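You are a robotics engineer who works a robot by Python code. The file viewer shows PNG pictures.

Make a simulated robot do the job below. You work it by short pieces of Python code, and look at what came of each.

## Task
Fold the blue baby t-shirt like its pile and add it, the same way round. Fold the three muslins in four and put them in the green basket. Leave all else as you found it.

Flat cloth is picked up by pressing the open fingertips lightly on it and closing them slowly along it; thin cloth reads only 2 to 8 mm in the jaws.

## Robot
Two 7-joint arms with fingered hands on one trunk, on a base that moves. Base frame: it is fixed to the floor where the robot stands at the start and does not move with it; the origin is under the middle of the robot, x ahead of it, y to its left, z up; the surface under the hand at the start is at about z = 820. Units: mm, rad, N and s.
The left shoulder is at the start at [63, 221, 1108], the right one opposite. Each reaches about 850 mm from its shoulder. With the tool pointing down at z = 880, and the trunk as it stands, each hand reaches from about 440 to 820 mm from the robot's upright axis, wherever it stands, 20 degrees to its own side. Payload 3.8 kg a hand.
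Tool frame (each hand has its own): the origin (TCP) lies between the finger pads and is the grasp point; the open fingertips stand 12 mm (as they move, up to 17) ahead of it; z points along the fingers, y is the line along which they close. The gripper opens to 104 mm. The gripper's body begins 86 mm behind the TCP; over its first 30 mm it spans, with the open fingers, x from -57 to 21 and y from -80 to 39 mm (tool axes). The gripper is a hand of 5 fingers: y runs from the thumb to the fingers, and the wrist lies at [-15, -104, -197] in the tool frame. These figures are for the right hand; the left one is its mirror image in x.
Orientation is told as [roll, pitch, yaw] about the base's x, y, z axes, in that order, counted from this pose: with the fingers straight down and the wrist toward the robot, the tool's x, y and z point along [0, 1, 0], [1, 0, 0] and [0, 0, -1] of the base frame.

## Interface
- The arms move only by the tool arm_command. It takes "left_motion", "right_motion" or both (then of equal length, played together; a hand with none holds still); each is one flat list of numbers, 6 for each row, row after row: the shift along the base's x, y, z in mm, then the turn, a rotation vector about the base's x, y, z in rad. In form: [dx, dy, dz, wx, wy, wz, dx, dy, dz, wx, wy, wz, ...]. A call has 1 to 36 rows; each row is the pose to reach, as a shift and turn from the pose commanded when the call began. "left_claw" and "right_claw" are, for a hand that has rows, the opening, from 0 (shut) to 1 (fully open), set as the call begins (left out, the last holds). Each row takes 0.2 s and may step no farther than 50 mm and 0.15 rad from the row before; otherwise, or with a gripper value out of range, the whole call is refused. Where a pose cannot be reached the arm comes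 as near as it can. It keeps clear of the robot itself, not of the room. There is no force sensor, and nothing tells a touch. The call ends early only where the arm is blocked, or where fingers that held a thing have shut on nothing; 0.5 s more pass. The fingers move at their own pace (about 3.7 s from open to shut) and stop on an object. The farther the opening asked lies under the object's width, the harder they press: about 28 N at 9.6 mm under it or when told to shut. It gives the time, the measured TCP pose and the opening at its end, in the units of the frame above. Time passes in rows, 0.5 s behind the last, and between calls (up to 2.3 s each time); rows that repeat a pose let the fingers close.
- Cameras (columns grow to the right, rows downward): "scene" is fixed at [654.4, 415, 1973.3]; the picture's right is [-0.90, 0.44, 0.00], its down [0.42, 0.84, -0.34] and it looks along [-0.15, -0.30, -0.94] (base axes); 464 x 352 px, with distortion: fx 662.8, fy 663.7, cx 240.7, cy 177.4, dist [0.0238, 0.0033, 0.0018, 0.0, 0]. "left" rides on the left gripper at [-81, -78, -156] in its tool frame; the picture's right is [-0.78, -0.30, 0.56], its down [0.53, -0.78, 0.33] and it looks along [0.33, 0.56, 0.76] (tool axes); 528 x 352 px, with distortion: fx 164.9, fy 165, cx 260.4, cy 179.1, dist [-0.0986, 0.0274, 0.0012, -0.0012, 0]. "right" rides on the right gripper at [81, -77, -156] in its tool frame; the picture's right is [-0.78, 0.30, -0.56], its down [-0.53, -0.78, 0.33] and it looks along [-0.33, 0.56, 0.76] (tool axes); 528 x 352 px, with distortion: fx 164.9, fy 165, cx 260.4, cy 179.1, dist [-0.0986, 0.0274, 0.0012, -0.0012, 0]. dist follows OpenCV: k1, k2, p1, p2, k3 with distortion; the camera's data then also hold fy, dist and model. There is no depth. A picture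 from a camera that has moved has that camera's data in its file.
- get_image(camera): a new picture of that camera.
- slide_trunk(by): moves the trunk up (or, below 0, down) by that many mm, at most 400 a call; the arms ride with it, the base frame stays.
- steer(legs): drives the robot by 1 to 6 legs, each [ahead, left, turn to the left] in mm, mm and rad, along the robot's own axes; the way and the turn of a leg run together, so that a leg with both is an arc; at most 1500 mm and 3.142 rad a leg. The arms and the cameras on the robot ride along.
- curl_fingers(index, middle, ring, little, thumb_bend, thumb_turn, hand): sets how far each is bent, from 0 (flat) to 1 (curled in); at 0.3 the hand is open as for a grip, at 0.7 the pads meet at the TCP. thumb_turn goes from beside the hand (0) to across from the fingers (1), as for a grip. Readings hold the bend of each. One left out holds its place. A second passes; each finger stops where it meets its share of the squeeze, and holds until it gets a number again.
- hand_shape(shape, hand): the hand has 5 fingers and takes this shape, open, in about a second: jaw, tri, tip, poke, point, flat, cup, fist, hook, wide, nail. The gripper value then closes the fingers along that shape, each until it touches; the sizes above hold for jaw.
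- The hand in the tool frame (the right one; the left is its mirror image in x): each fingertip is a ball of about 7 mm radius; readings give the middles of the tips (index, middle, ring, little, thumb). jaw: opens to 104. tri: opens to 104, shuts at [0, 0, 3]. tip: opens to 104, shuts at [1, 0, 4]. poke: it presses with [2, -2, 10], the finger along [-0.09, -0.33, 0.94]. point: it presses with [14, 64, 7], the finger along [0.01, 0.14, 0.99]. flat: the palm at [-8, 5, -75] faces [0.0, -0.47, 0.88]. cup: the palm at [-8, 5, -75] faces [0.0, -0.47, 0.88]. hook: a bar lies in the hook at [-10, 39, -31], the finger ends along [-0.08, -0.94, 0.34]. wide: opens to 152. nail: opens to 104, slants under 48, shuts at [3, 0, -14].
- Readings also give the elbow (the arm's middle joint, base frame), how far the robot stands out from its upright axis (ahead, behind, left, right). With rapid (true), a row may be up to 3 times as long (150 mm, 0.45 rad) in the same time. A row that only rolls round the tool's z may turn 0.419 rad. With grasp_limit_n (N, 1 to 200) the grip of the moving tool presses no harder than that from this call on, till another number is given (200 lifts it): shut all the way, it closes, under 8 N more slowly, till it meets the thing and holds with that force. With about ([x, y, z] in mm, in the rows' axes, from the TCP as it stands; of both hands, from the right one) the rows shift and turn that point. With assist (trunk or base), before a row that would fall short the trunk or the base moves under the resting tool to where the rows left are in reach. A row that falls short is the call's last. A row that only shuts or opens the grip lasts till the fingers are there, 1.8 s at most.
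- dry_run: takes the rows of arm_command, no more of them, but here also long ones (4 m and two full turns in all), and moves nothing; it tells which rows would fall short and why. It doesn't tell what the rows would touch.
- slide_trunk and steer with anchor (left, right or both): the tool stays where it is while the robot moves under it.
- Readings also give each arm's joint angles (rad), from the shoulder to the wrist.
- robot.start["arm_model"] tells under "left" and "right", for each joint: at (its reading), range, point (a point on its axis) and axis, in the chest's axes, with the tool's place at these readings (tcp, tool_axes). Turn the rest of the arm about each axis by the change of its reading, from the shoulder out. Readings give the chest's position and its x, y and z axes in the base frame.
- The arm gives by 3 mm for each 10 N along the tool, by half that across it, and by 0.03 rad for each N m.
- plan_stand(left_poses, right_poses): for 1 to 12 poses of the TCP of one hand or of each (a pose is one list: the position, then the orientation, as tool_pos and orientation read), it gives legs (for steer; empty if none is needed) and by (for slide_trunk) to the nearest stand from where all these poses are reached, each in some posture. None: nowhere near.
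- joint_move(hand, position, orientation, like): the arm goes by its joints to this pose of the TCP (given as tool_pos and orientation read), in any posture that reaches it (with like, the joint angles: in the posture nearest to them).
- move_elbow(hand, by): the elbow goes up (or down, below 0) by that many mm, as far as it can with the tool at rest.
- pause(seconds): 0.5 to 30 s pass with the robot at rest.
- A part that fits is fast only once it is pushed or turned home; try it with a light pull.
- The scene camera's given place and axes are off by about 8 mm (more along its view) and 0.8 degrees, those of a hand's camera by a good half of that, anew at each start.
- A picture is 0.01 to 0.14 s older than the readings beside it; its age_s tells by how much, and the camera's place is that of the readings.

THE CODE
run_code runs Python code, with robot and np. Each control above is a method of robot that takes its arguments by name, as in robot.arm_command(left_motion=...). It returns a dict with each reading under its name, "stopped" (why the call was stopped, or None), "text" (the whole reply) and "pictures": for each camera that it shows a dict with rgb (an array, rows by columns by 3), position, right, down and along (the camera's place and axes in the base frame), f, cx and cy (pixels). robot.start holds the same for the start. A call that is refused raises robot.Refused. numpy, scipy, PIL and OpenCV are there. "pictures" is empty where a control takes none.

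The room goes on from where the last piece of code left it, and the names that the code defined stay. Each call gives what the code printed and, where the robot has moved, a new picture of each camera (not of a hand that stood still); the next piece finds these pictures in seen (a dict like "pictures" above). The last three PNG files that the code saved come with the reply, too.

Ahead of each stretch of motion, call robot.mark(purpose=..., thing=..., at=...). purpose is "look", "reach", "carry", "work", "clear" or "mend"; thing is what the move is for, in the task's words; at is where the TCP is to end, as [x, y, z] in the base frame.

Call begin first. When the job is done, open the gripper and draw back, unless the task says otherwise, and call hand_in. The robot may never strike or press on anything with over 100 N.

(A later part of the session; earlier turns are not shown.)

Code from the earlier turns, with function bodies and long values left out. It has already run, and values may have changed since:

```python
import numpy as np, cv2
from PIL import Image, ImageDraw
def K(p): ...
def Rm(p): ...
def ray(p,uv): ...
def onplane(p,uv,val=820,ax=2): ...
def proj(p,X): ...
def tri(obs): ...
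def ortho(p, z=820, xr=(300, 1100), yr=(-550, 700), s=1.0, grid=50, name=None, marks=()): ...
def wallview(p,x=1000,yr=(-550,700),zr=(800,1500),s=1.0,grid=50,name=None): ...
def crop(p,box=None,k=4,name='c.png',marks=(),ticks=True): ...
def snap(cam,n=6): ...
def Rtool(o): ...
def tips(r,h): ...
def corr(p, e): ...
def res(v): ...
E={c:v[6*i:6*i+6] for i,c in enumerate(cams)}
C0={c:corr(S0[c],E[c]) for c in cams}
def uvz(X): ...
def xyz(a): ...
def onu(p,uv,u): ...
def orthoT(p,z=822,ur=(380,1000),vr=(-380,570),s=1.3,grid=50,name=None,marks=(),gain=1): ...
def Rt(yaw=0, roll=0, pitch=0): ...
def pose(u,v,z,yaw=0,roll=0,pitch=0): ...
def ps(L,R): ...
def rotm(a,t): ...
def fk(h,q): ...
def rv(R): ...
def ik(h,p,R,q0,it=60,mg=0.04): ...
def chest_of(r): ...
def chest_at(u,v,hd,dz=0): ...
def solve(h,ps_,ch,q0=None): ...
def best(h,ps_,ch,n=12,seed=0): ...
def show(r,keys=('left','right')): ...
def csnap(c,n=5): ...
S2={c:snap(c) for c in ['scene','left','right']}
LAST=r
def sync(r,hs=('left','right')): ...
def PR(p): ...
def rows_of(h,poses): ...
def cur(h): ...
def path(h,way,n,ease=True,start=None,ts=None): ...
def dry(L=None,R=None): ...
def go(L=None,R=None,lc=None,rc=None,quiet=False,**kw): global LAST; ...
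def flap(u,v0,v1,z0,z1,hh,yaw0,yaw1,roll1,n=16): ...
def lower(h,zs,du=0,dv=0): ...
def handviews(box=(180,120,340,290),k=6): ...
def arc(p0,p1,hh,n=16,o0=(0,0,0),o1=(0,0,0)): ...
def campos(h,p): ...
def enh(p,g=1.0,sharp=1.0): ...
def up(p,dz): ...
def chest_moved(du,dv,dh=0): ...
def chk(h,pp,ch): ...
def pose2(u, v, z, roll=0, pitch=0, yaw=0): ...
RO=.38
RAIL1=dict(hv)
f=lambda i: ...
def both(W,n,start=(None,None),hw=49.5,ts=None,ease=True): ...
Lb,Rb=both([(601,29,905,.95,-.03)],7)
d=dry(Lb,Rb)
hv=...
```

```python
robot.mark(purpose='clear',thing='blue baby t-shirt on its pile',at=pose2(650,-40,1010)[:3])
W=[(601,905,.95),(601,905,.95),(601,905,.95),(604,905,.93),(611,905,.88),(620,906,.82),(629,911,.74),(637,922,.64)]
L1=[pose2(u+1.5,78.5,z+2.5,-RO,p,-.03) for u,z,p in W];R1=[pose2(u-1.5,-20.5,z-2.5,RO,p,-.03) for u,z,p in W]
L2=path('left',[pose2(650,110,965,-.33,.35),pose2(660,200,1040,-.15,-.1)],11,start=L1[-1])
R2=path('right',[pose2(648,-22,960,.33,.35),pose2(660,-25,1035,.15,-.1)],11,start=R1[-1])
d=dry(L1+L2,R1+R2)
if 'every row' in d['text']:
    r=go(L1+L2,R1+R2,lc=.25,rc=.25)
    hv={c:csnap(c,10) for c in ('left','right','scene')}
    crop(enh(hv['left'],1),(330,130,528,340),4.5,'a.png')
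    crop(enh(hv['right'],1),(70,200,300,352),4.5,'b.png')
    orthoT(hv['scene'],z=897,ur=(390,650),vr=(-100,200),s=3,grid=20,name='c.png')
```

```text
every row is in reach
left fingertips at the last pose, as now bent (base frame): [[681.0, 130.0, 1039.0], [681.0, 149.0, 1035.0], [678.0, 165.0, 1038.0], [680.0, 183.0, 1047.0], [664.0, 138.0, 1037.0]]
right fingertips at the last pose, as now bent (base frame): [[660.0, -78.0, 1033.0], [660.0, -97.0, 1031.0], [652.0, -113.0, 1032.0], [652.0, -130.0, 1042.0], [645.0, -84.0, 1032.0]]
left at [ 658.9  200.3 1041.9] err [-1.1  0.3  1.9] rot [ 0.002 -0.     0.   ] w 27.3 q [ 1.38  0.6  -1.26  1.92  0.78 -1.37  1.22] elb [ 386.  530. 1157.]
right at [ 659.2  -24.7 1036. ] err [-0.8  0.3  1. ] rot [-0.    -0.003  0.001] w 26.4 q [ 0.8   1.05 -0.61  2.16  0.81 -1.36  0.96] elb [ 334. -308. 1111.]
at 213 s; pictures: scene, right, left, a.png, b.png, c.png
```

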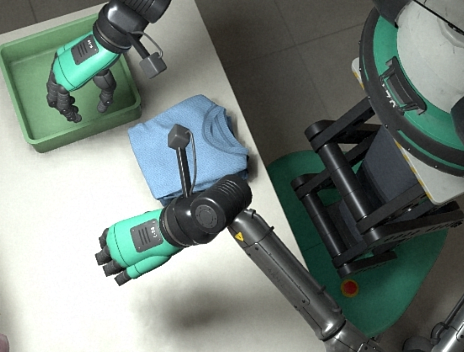

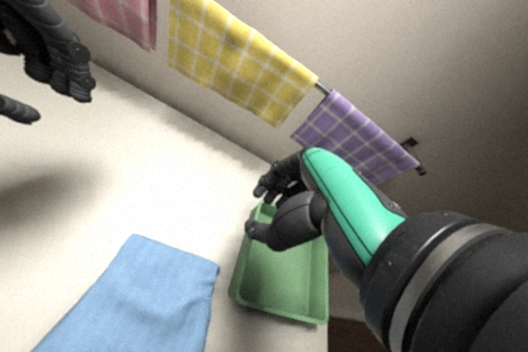

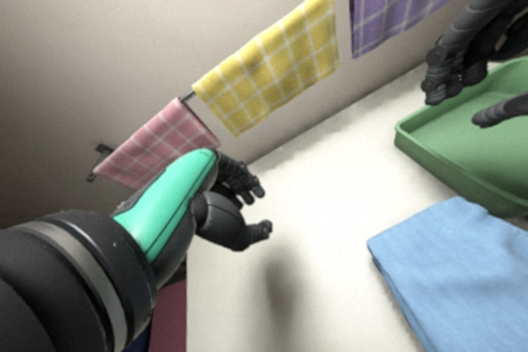

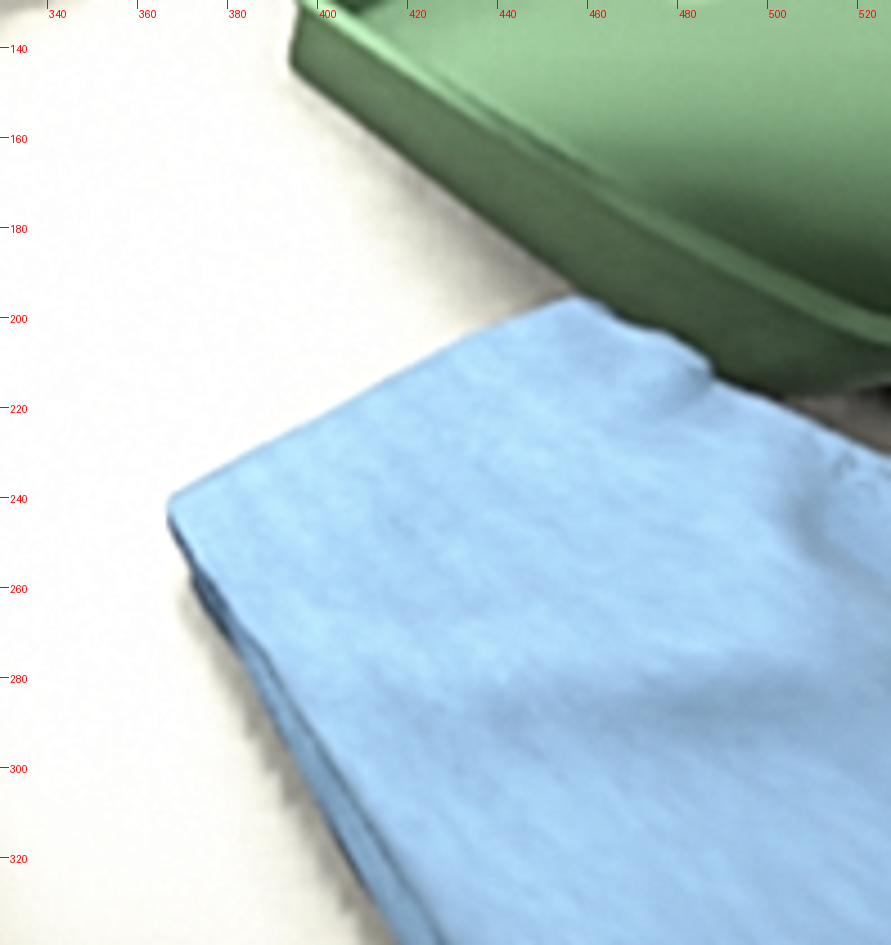

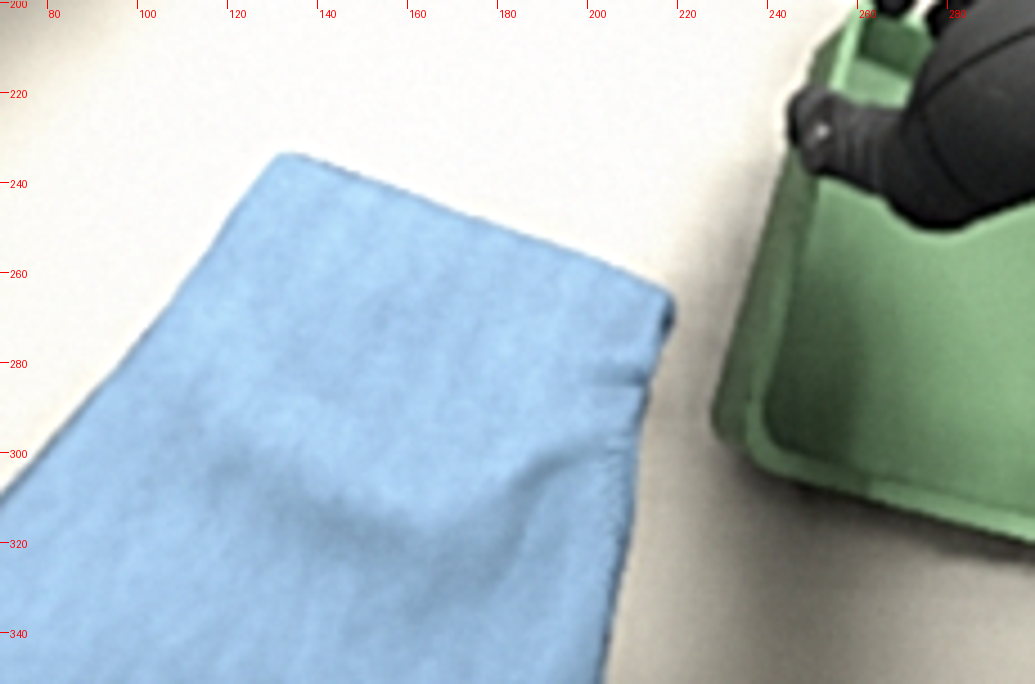

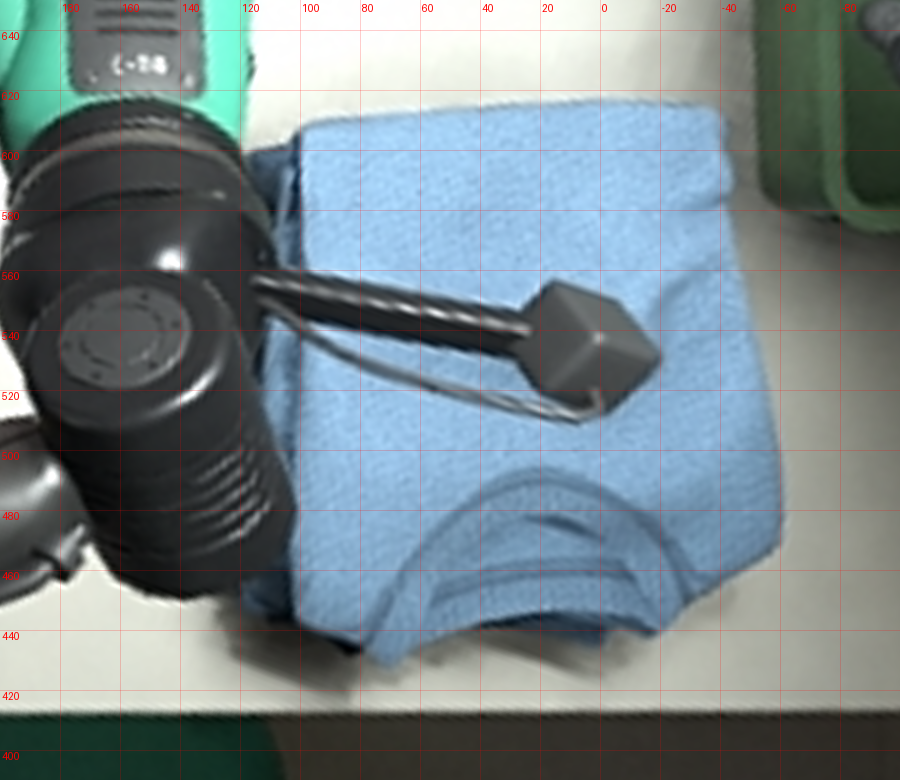

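```python
RAIL2=dict(hv)
def wallT(p,u=875,vr=(-380,580),zr=(960,1180),s=1.5,grid=50):
    W=int((vr[1]-vr[0])*s);Hh=int((zr[1]-zr[0])*s)
    vv,zz=np.meshgrid(vr[1]-(np.arange(W)+.5)/s,zr[1]-(np.arange(Hh)+.5)/s)
    uv=proj(p,xyz(np.c_[np.full(vv.size,u),vv.ravel(),zz.ravel()]))
    uv=np.nan_to_num(uv,nan=-99).astype(np.float32).reshape(Hh,W,2)
    im=Image.fromarray(cv2.remap(p['rgb'],uv[...,0],uv[...,1],cv2.INTER_CUBIC))
    d=ImageDraw.Draw(im,'RGBA')
    for z in range(int(np.ceil(zr[0]/grid)*grid),zr[1],grid):
        v=(zr[1]-z)*s; d.line([(0,v),(W,v)],fill=(255,0,0,60)); d.text((2,v),str(z),fill=(255,0,0,255))
    for y in range(int(np.ceil(vr[0]/grid)*grid),vr[1],grid):
        a=(vr[1]-y)*s; d.line([(a,0),(a,Hh)],fill=(255,0,0,60)); d.text((a+2,2),str(y),fill=(255,0,0,255))
    return im
def stack(ims,name):
    im=Image.new('RGB',(max(i.width for i in ims),sum(i.height for i in ims)));y=0
    for i in ims: im.paste(i,(0,y));y+=i.height
    im.save(name)
stack([wallT(enh(p)) for p in (RAIL1['left'],RAIL1['right'],RAIL2['left'],RAIL2['right'])],'a.png')
crop(enh(RAIL2['left']),(80,0,400,200),4.5,'b.png')
crop(enh(RAIL2['right']),(120,0,440,200),4.5,'c.png')
```

```text
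at 213 s; pictures: a.png, b.png, c.png
```

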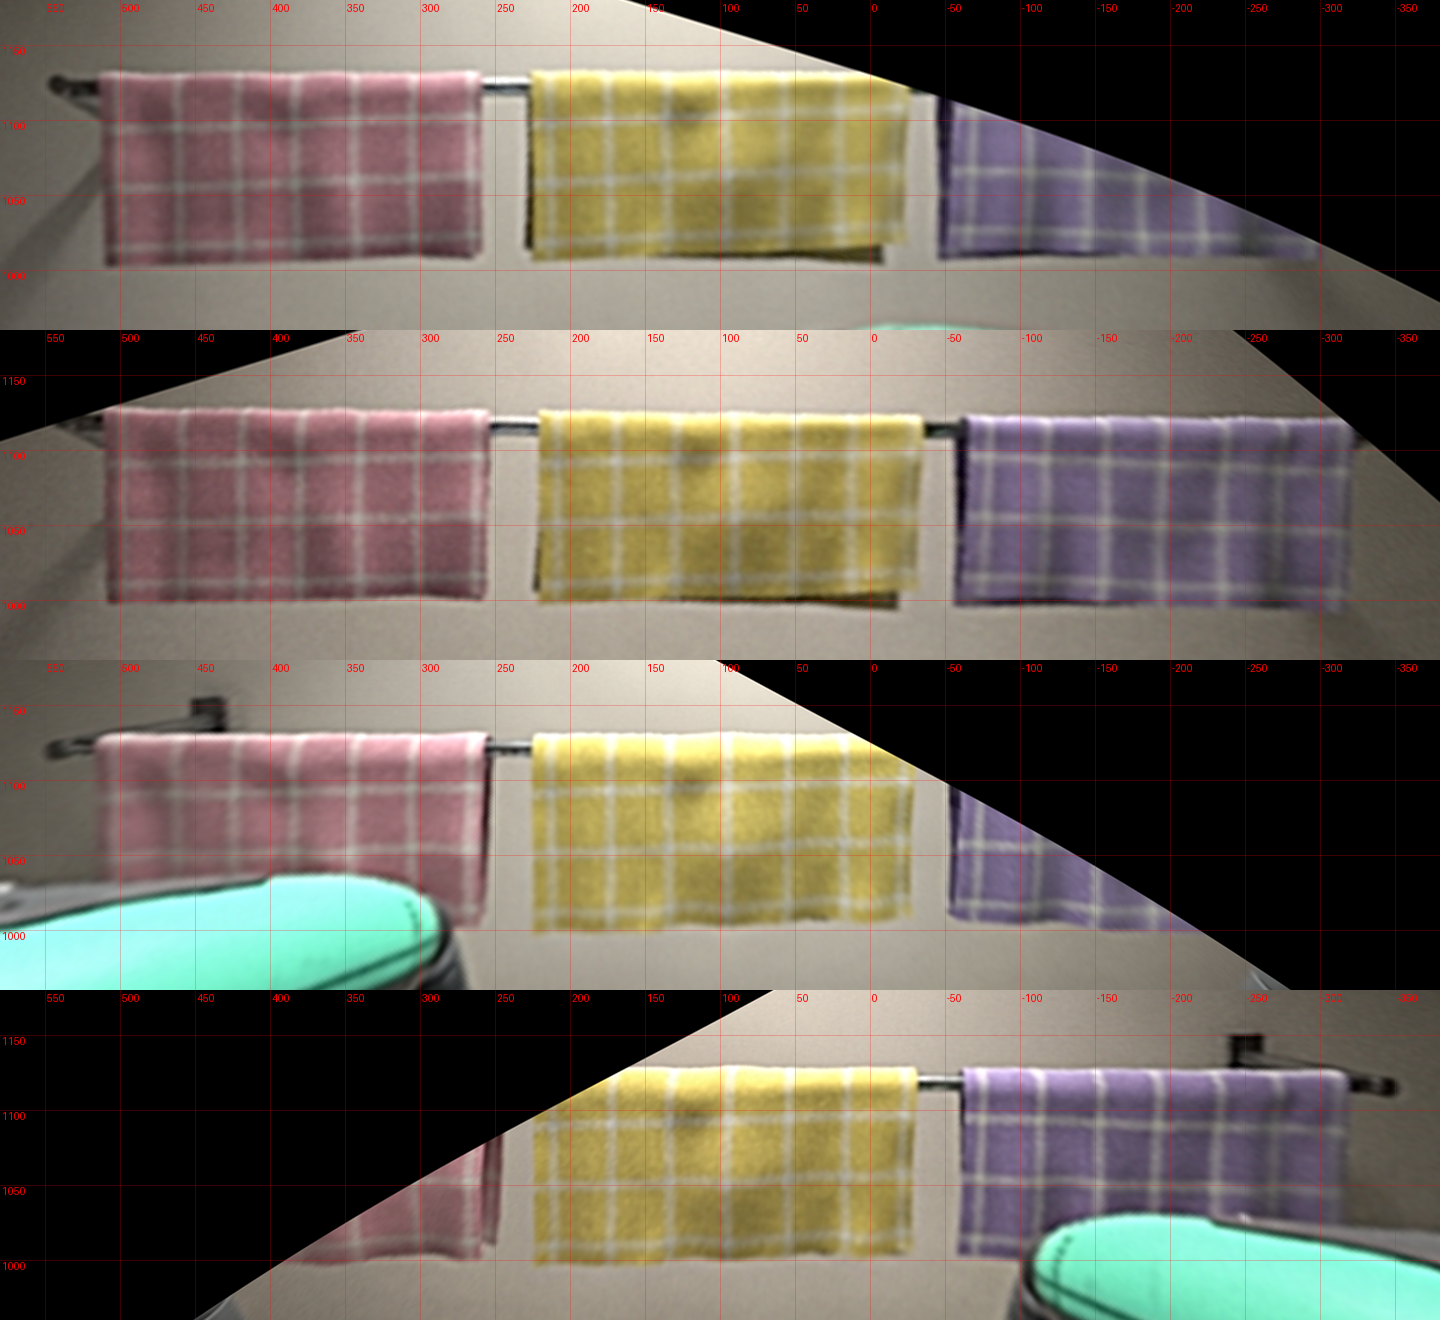

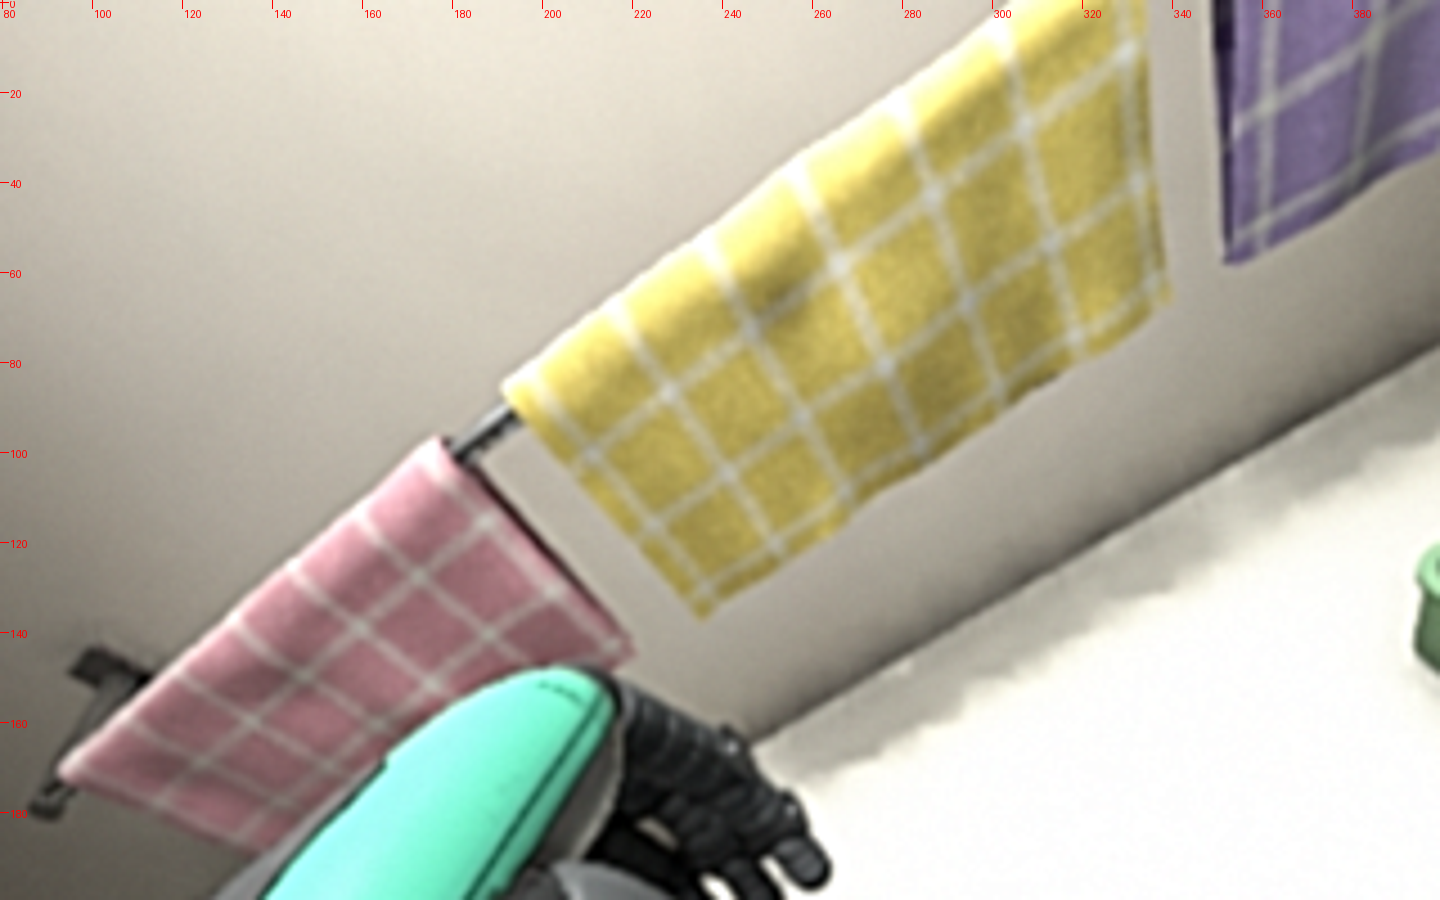

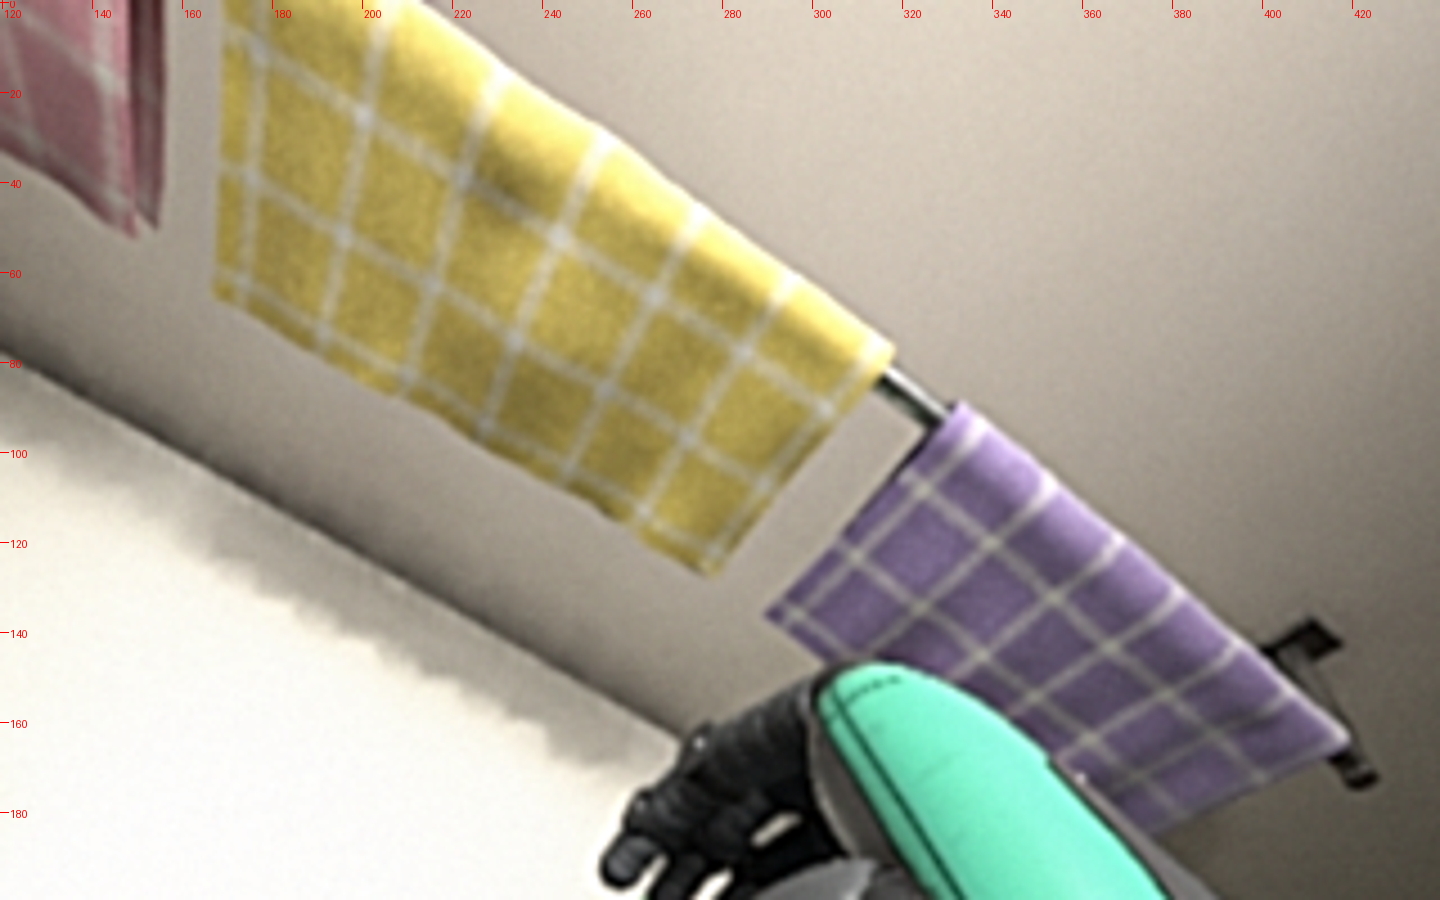

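```python
stack([crop(enh(RAIL1['left']),(220,25,260,60),12,None),crop(enh(RAIL1['right']),(283,36,323,71),12,None)],'a.png')
stack([crop(enh(RAIL2['left']),(165,78,205,113),12,None),crop(enh(RAIL2['right']),(303,68,343,103),12,None)],'b.png')
C2={c:corr(S2[c],E[c]) for c in ('left','right')}
stack([crop(enh(C2['right']),(220,42,260,77),12,None),crop(enh(C0['right']),(320,42,360,77),12,None)],'c.png')
```

```text
at 213 s; pictures: a.png, b.png, c.png
```

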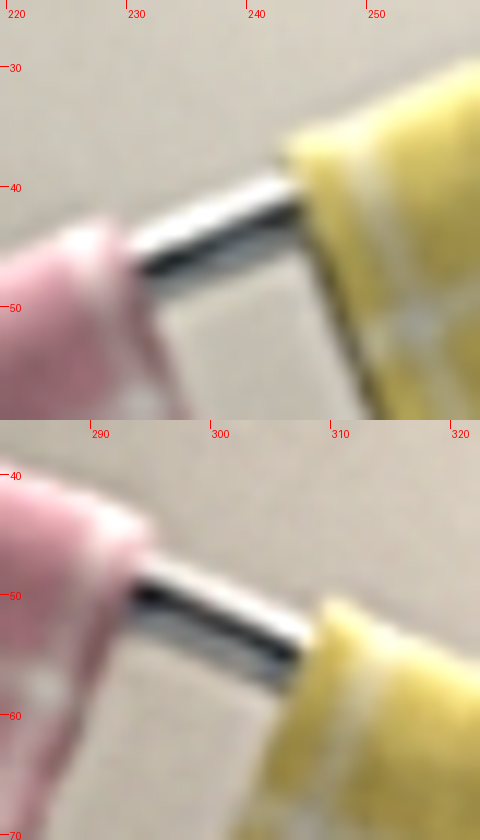

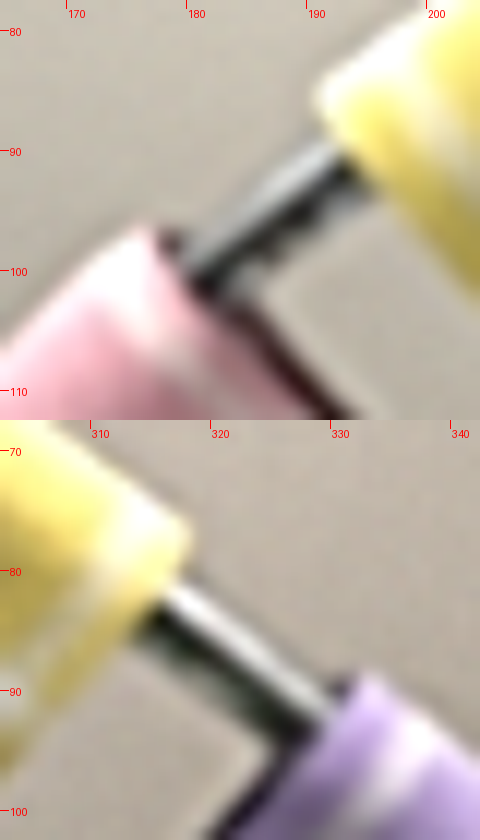

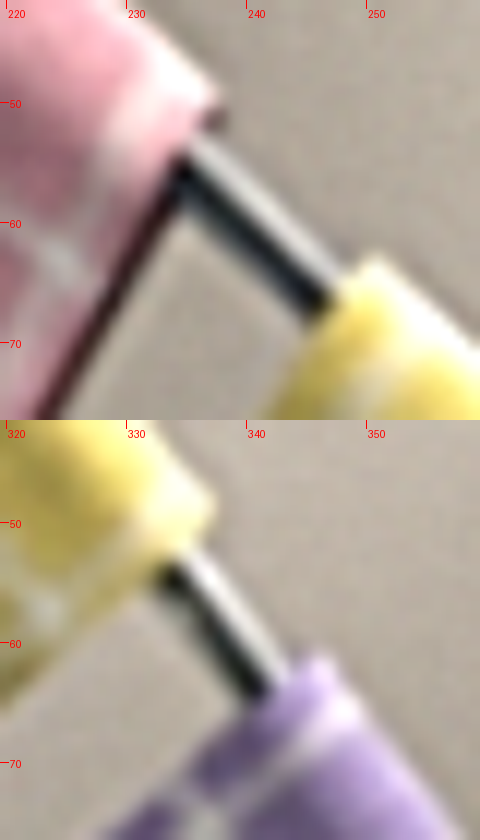

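```python
def railfit(obs):
    A=[];b=[]
    for p,uv in obs:
        d=uvz(ray(p,uv)[0]);o=uvz(p['position']);n=np.array([-d[2],d[0]]);n/=np.linalg.norm(n);A.append(n);b.append(n@o[[0,2]])
    A=np.array(A);b=np.array(b);x=np.linalg.lstsq(A,b,rcond=None)[0];return x.round(1),(A@x-b).round(1)
oL=[(RAIL1['left'],(238,44.3)),(RAIL2['left'],(187.5,95.7))]
oR=[(RAIL1['right'],(300,52.3)),(RAIL2['right'],(322,88)),(C2['right'],(240.5,60.7)),(C0['right'],(338,58.3))]
print(railfit(oL),railfit(oR),railfit(oL+oR))
print('bracket',uvz(tri([(RAIL2['right'],(412,141)),(C0['right'],(399,124))])[0]),uvz(tri([(RAIL2['left'],(100,147)),(C0['left'],(168,35))])[0]))
print(LAST['robot x, y, heading'],uvz(np.r_[LAST['robot x, y, heading'][:2],0]),LAST['trunk travel left (down, up)'])
for nm,vc in (('pink',385),('yellow',97),('purple',-190)):
    for b in [(0,0,0),(50,0,0),(50,0,.25),(50,-120,-.09),(50,-250,-.09),(30,-200,-.25)]:
        ch=chest_moved(*b)
        print(nm,b,[(pit,chk('left',[pose2(885,vc+hw,1128,0,pit)],ch)+chk('right',[pose2(885,vc-hw,1128,0,pit)],ch)) for hw in (100,) for pit in (0,-.25,-.5)])
```

```text
(array([ 873.2, 1121.7]), array([-0., -0.])) (array([ 879.5, 1117.2]), array([-0. ,  0.2, -0.1, -0. ])) (array([ 875.7, 1119.1]), array([-3.2, -1.9,  3. ,  1.1, -0.2,  1.2]))
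bracket [ 994.7   -358.079 1126.013] [ 972.619  534.888 1135.893]
[151.6, 129.2, -0.003] [139.089 142.581   0.   ] [-290.0, 167.0]
pink (0, 0, 0) [(0, [27, 55]), (-0.25, [0, 20]), (-0.5, [0, 0])]
pink (50, 0, 0) [(0, [0, 42]), (-0.25, [0, 0]), (-0.5, [0, 0])]
pink (50, 0, 0.25) [(0, [32, 0]), (-0.25, [0, 0]), (-0.5, [0, 0])]
pink (50, -120, -0.09) [(0, [2, 96]), (-0.25, [0, 78]), (-0.5, [0, 65])]
pink (50, -250, -0.09) [(0, [49, 172]), (-0.25, [22, 176]), (-0.5, [0, 162])]
pink (30, -200, -0.25) [(0, [27, 190]), (-0.25, [0, 193]), (-0.5, [0, 176])]
yellow (0, 0, 0) [(0, [28, 0]), (-0.25, [0, 0]), (-0.5, [0, 0])]
yellow (50, 0, 0) [(0, [0, 0]), (-0.25, [0, 0]), (-0.5, [0, 0])]
yellow (50, 0, 0.25) [(0, [30, 0]), (-0.25, [0, 0]), (-0.5, [0, 0])]
yellow (50, -120, -0.09) [(0, [0, 0]), (-0.25, [0, 0]), (-0.5, [0, 0])]
yellow (50, -250, -0.09) [(0, [0, 20]), (-0.25, [0, 0]), (-0.5, [0, 0])]
yellow (30, -200, -0.25) [(0, [0, 41]), (-0.25, [0, 11]), (-0.5, [0, 0])]
purple (0, 0, 0) [(0, [124, 21]), (-0.25, [105, 0]), (-0.5, [96, 0])]
purple (50, 0, 0) [(0, [96, 0]), (-0.25, [78, 0]), (-0.5, [87, 0])]
purple (50, 0, 0.25) [(0, [180, 0]), (-0.25, [207, 0]), (-0.5, [178, 0])]
purple (50, -120, -0.09) [(0, [22, 0]), (-0.25, [0, 0]), (-0.5, [0, 0])]
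purple (50, -250, -0.09) [(0, [0, 0]), (-0.25, [0, 0]), (-0.5, [0, 0])]
purple (30, -200, -0.25) [(0, [0, 3]), (-0.25, [0, 0]), (-0.5, [0, 0])]
at 213 s; pictures: none, as the robot has not moved
```

```python
robot.mark(purpose='reach',thing='yellow muslin on the rail',at=pose2(877,-4,1122)[:3])
r=robot.steer(legs=[[45,-4,0]]);LAST=r;sync(r);show(r);print(r['robot x, y, heading'])
def rail_pair(vl,vr,u,z,pit,ro=.09,dz=2.3,du=-2.5):
    return pose2(u+du,vl,z+dz,-ro,pit),pose2(u-du,vr,z-dz,ro,pit)
def pair_path(W,n,start=(None,None),ts=None,ease=True):
    return path('left',[w[0] for w in W],n,start=start[0],ts=ts,ease=ease),path('right',[w[1] for w in W],n,start=start[1],ts=ts,ease=ease)
YL,YR=200,-5
La,Ra=pair_path([rail_pair(YL,YR,775,1150,-.15),rail_pair(YL,YR,845,1180,-.15),rail_pair(YL,YR,873,1165,-.15)],12)
Lb,Rb=pair_path([rail_pair(YL,YR,877,1122,-.15),rail_pair(YL,YR,868,1190,-.15),rail_pair(YL+30,YR+30,780,1215,-.2),rail_pair(400,195,735,1000,-.3),rail_pair(405,200,700,925,-.4),rail_pair(405,200,612,842,-.55)],24,(La[-1],Ra[-1]))
print(min(np.linalg.norm(campos('left',a)-campos('right',b)) for a,b in zip(La+Lb,Ra+Rb)))
d=dry(La+Lb,Ra+Rb)
if 'every row' in d['text']:
    r=go(La,Ra,lc=.36,rc=.36)
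    hv={c:csnap(c,8) for c in ('left','right')}
    for c,n in (('left','a.png'),('right','b.png')):
        T=tips(r,c);print(uvz(T).round(1))
        crop(enh(hv[c],1),(150,110,380,300),4.5,n,marks=np.r_[T,xyz([[877,v,1119] for v in range(-80,280,20)])])
```

```text
t 214.4 stopped None
left [ 704.6  201.2 1041.6] [-0.148 -0.105 -0.092] w 27.3 q [ 1.38  0.6  -1.26  1.92  0.78 -1.36  1.22] elb [ 432.  531. 1156.]
right [ 703.8  -23.9 1036.7] [ 0.148 -0.105 -0.091] w 26.4 q [ 0.8   1.05 -0.61  2.16  0.81 -1.36  0.96] elb [ 380. -306. 1111.]
[196.2, 122.4, -0.004]
71.32045956187373
every row is in reach
left fingertips at the last pose, as now bent (base frame): [[663.0, 339.0, 852.0], [665.0, 355.0, 851.0], [665.0, 372.0, 853.0], [662.0, 388.0, 864.0], [628.0, 348.0, 831.0]]
right fingertips at the last pose, as now bent (base frame): [[650.0, 147.0, 847.0], [650.0, 130.0, 846.0], [648.0, 114.0, 848.0], [642.0, 97.0, 859.0], [615.0, 144.0, 826.0]]
left at [ 871.1  200.  1166.9] err [ 0.6 -0.  -0.4] rot [-0.003  0.005 -0.001] w 38.0 q [ 1.68  0.16 -1.16  0.98  0.92 -1.26  0.72] elb [ 485.  411. 1235.]
right at [ 875.9   -5.5 1162.7] err [ 0.4 -0.5  0. ] rot [-0.001  0.003  0.001] w 37.6 q [ 1.39  0.54 -0.73  1.32  0.74 -1.45  0.56] elb [ 504. -183. 1169.]
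[[ 896.3  194.  1167.5]
 [ 898.1  210.6 1166.1]
 [ 896.9  226.8 1168.5]
 [ 897.5  243.6 1180.5]
 [ 845.   199.9 1159.8]]
[[ 902.1    1.3 1163.2]
 [ 900.9  -16.3 1162.1]
 [ 902.3  -32.4 1164.2]
 [ 904.1  -49.8 1175.1]
 [ 850.1   -5.2 1156.3]]
at 217 s; pictures: scene, right, left, a.png, b.png
```

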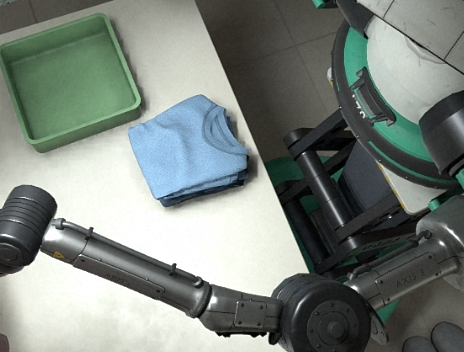

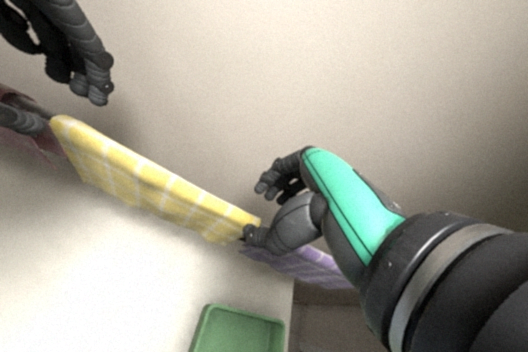

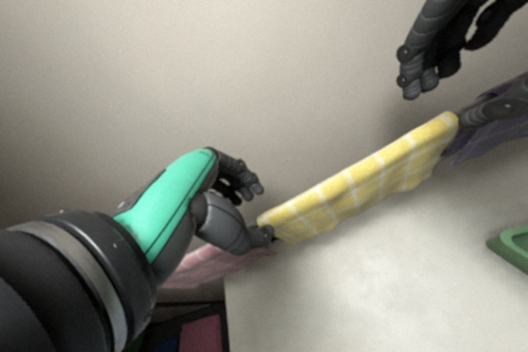

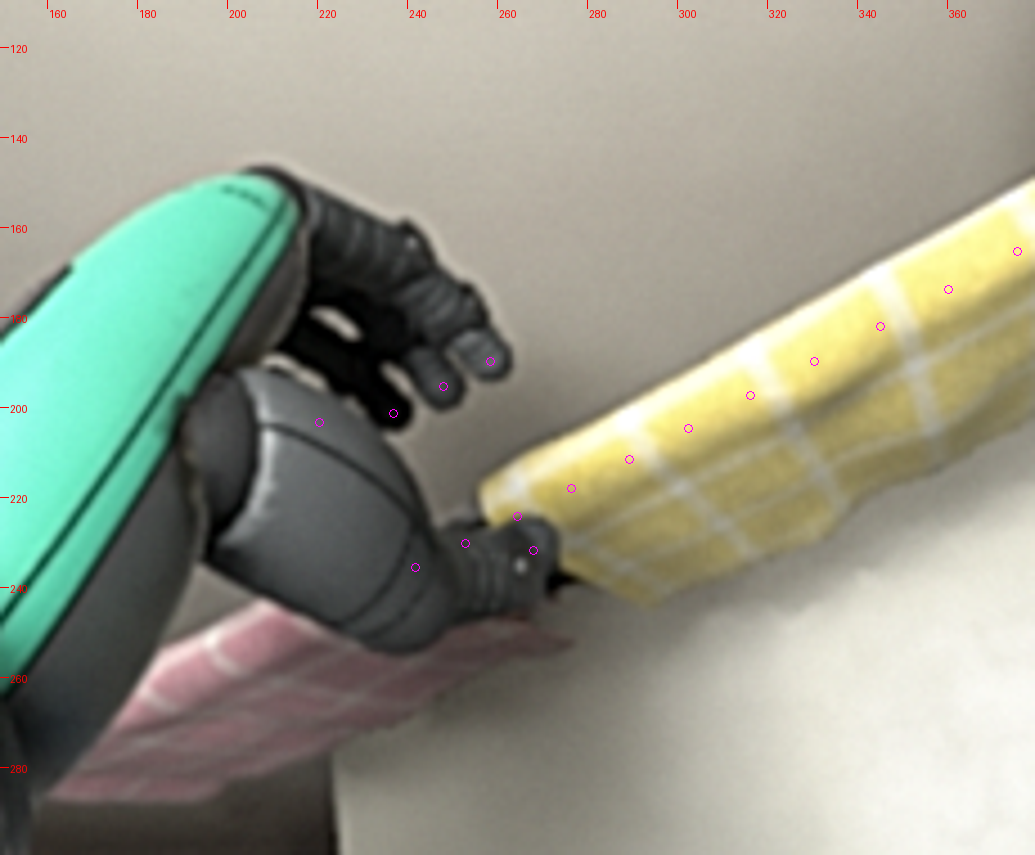

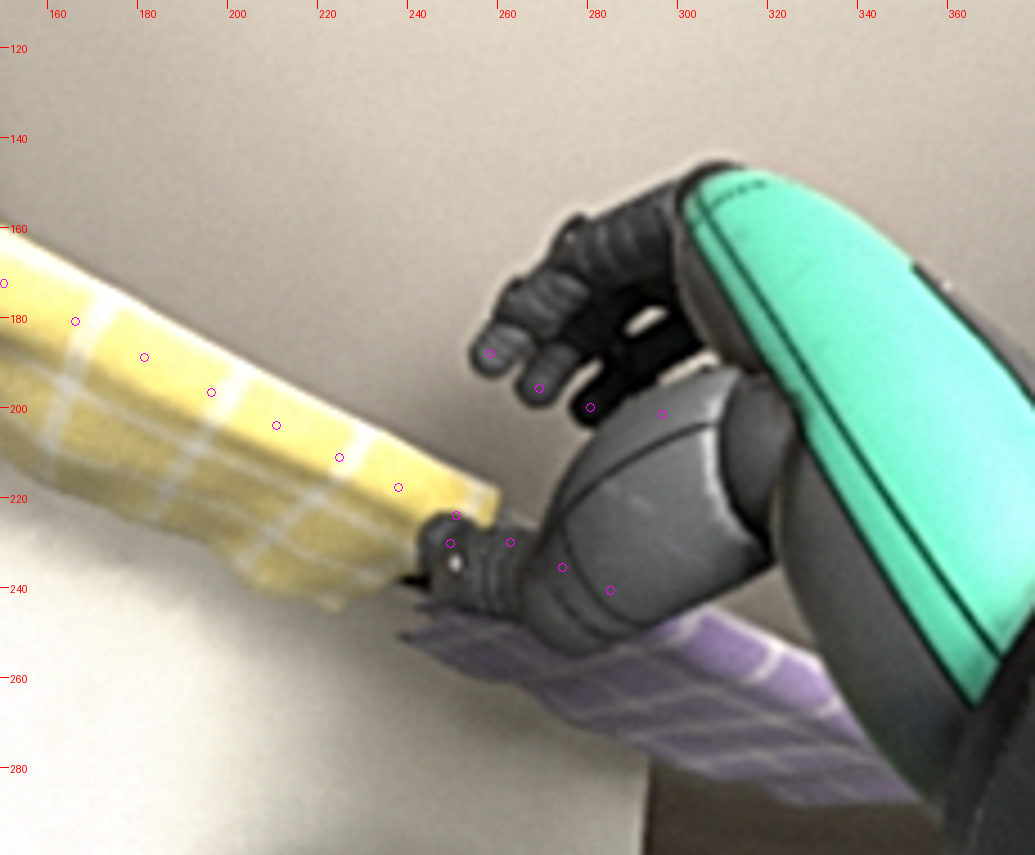

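```python
import inspect
ps=csnap('scene')
Image.fromarray(ps['rgb']).resize((1392,1056),Image.BICUBIC).save('c.png')
pl=csnap('left');pr=csnap('right')
Image.fromarray(pl['rgb']).resize((1320,880),Image.BICUBIC).save('a.png')
Image.fromarray(pr['rgb']).resize((1320,880),Image.BICUBIC).save('b.png')
show(LAST)
print(uvz(tips(LAST,'left')).round(1)); print(uvz(tips(LAST,'right')).round(1))
print(LAST.keys())
```

```text
t 217.4 stopped None
left [ 871.1  200.  1166.9] [-0.094 -0.145 -0.092] w 38.0 q [ 1.68  0.16 -1.16  0.98  0.92 -1.26  0.72] elb [ 485.  411. 1235.]
right [ 875.9   -5.5 1162.7] [ 0.089 -0.147 -0.091] w 37.6 q [ 1.39  0.54 -0.73  1.32  0.74 -1.45  0.56] elb [ 504. -183. 1169.]
[[ 896.3  194.  1167.5]
 [ 898.1  210.6 1166.1]
 [ 896.9  226.8 1168.5]
 [ 897.5  243.6 1180.5]
 [ 845.   199.9 1159.8]]
[[ 902.1    1.3 1163.2]
 [ 900.9  -16.3 1162.1]
 [ 902.3  -32.4 1164.2]
 [ 904.1  -49.8 1175.1]
 [ 850.1   -5.2 1156.3]]
dict_keys(['stopped', 'text', 'time_s', 'left_tool_pos', 'left_orientation', 'left_grip_width', 'left_shape', 'left_bend', 'left_fingertips', 'left_joint angles', 'left_elbow', 'right_tool_pos', 'right_orientation', 'right_grip_width', 'right_shape', 'right_bend', 'right_fingertips', 'right_joint angles', 'right_elbow', "left joints allow a turn about the tool's z of", "right joints allow a turn about the tool's z of", 'trunk travel left (down, up)', 'robot x, y, heading', 'stands out', 'chest position', 'chest axes', 'pictures'])
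at 217 s; pictures: c.png, a.png, b.png
```

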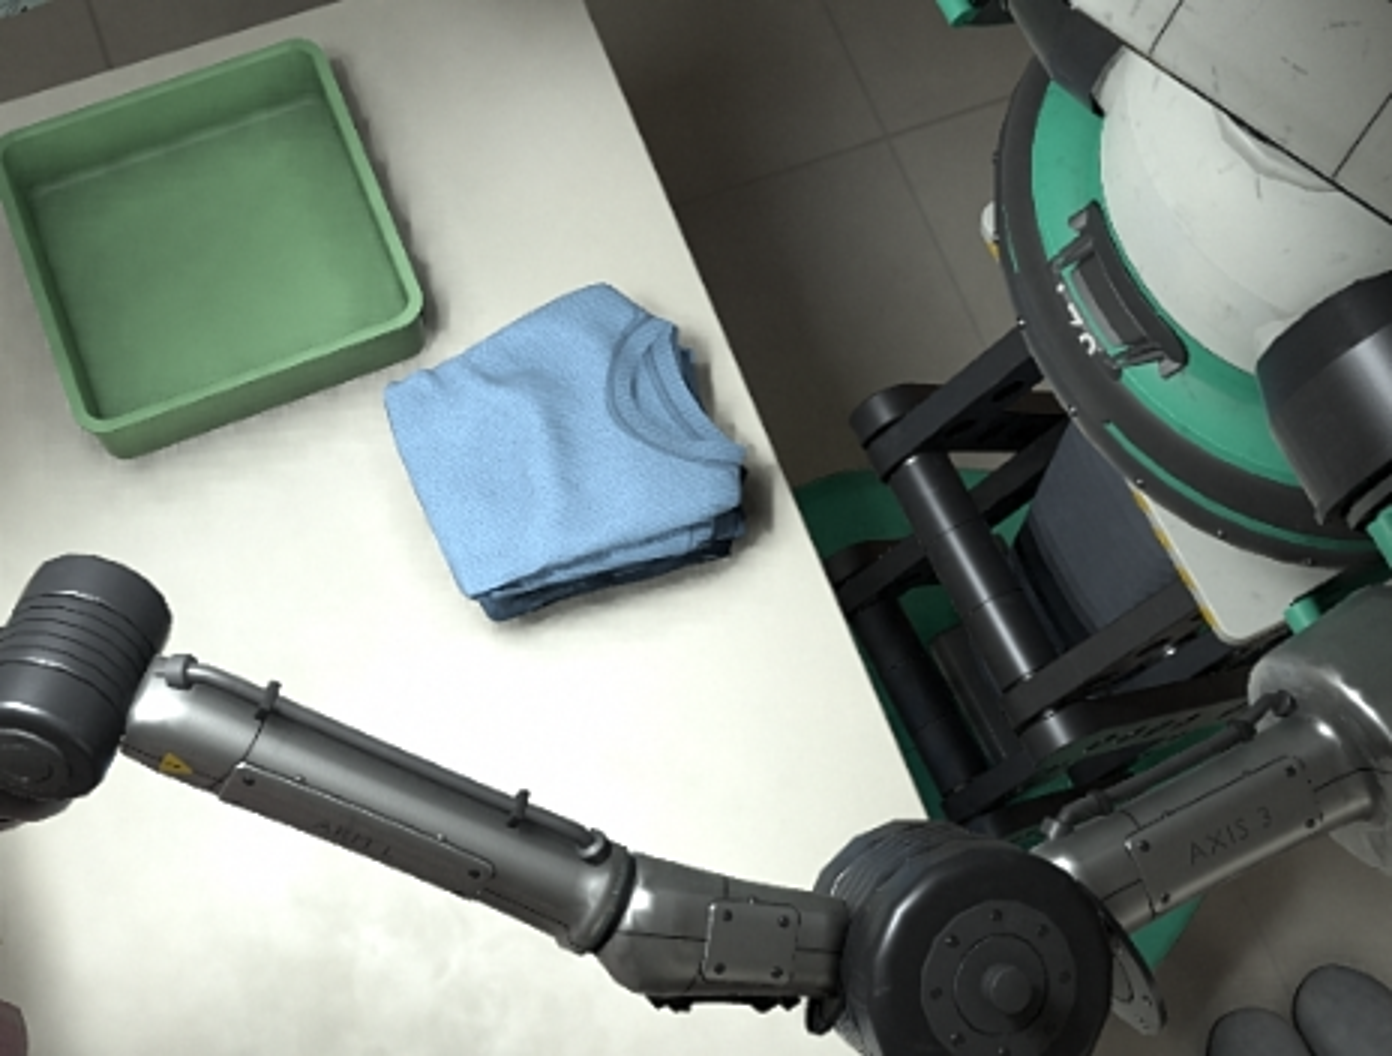

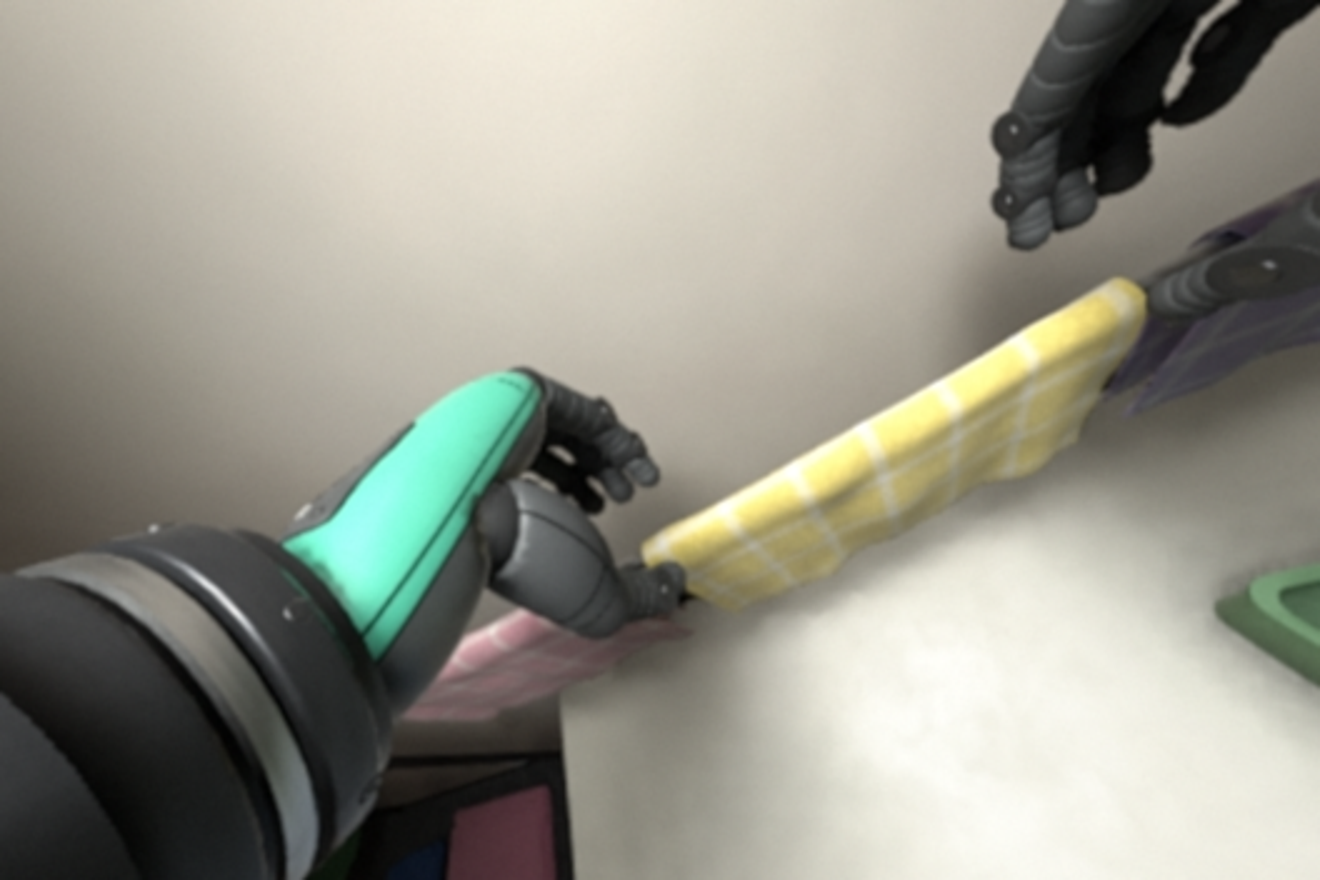

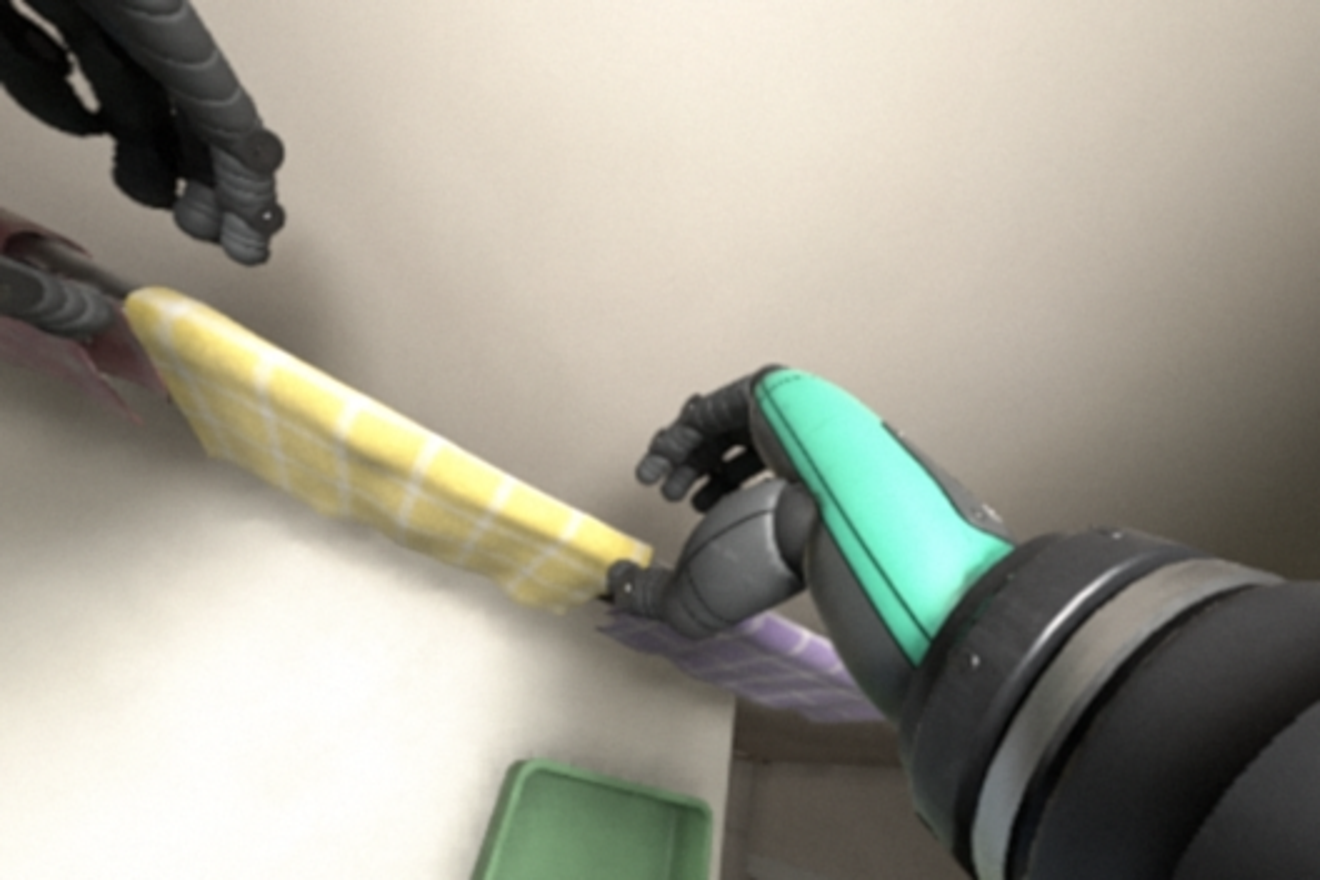

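```python
W=[rail_pair(200,-5,877,1124,-.15)]
robot.mark(purpose='reach',thing='yellow muslin',at=[float(x) for x in W[0][1][:3]])
L,R=pair_path(W,4)
d=dry(L,R)
r=go(L,R)
print(uvz(tips(r,'left')).round(1)); print(uvz(tips(r,'right')).round(1))
o=handviews()
```

```text
every row is in reach
left fingertips at the last pose, as now bent (base frame): [[914.0, 110.0, 1127.0], [917.0, 126.0, 1125.0], [918.0, 143.0, 1128.0], [920.0, 159.0, 1140.0], [863.0, 120.0, 1119.0]]
right fingertips at the last pose, as now bent (base frame): [[903.0, -82.0, 1122.0], [900.0, -99.0, 1120.0], [899.0, -115.0, 1123.0], [899.0, -133.0, 1134.0], [850.0, -84.0, 1115.0]]
left at [ 875.2  199.7 1126.2] err [ 0.7 -0.3 -0.1] rot [-0.003  0.005 -0.001] w 38.0 q [ 1.6   0.17 -1.18  1.01  0.88 -1.21  0.75] elb [ 485.  416. 1214.]
right at [ 880.3   -5.2 1120.9] err [ 0.8 -0.2 -0.8] rot [-0.001  0.003  0.001] w 37.6 q [ 1.31  0.56 -0.76  1.35  0.72 -1.37  0.59] elb [ 497. -190. 1151.]
[[ 900.3  193.7 1126.8]
 [ 902.2  210.3 1125.4]
 [ 901.   226.6 1127.8]
 [ 901.6  243.3 1139.8]
 [ 849.   199.6 1119.1]]
[[ 906.5    1.5 1121.4]
 [ 905.3  -16.1 1120.3]
 [ 906.7  -32.2 1122.4]
 [ 908.5  -49.6 1133.3]
 [ 854.5   -5.  1114.5]]
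at 219 s; pictures: scene, right, left, a.png, b.png
```

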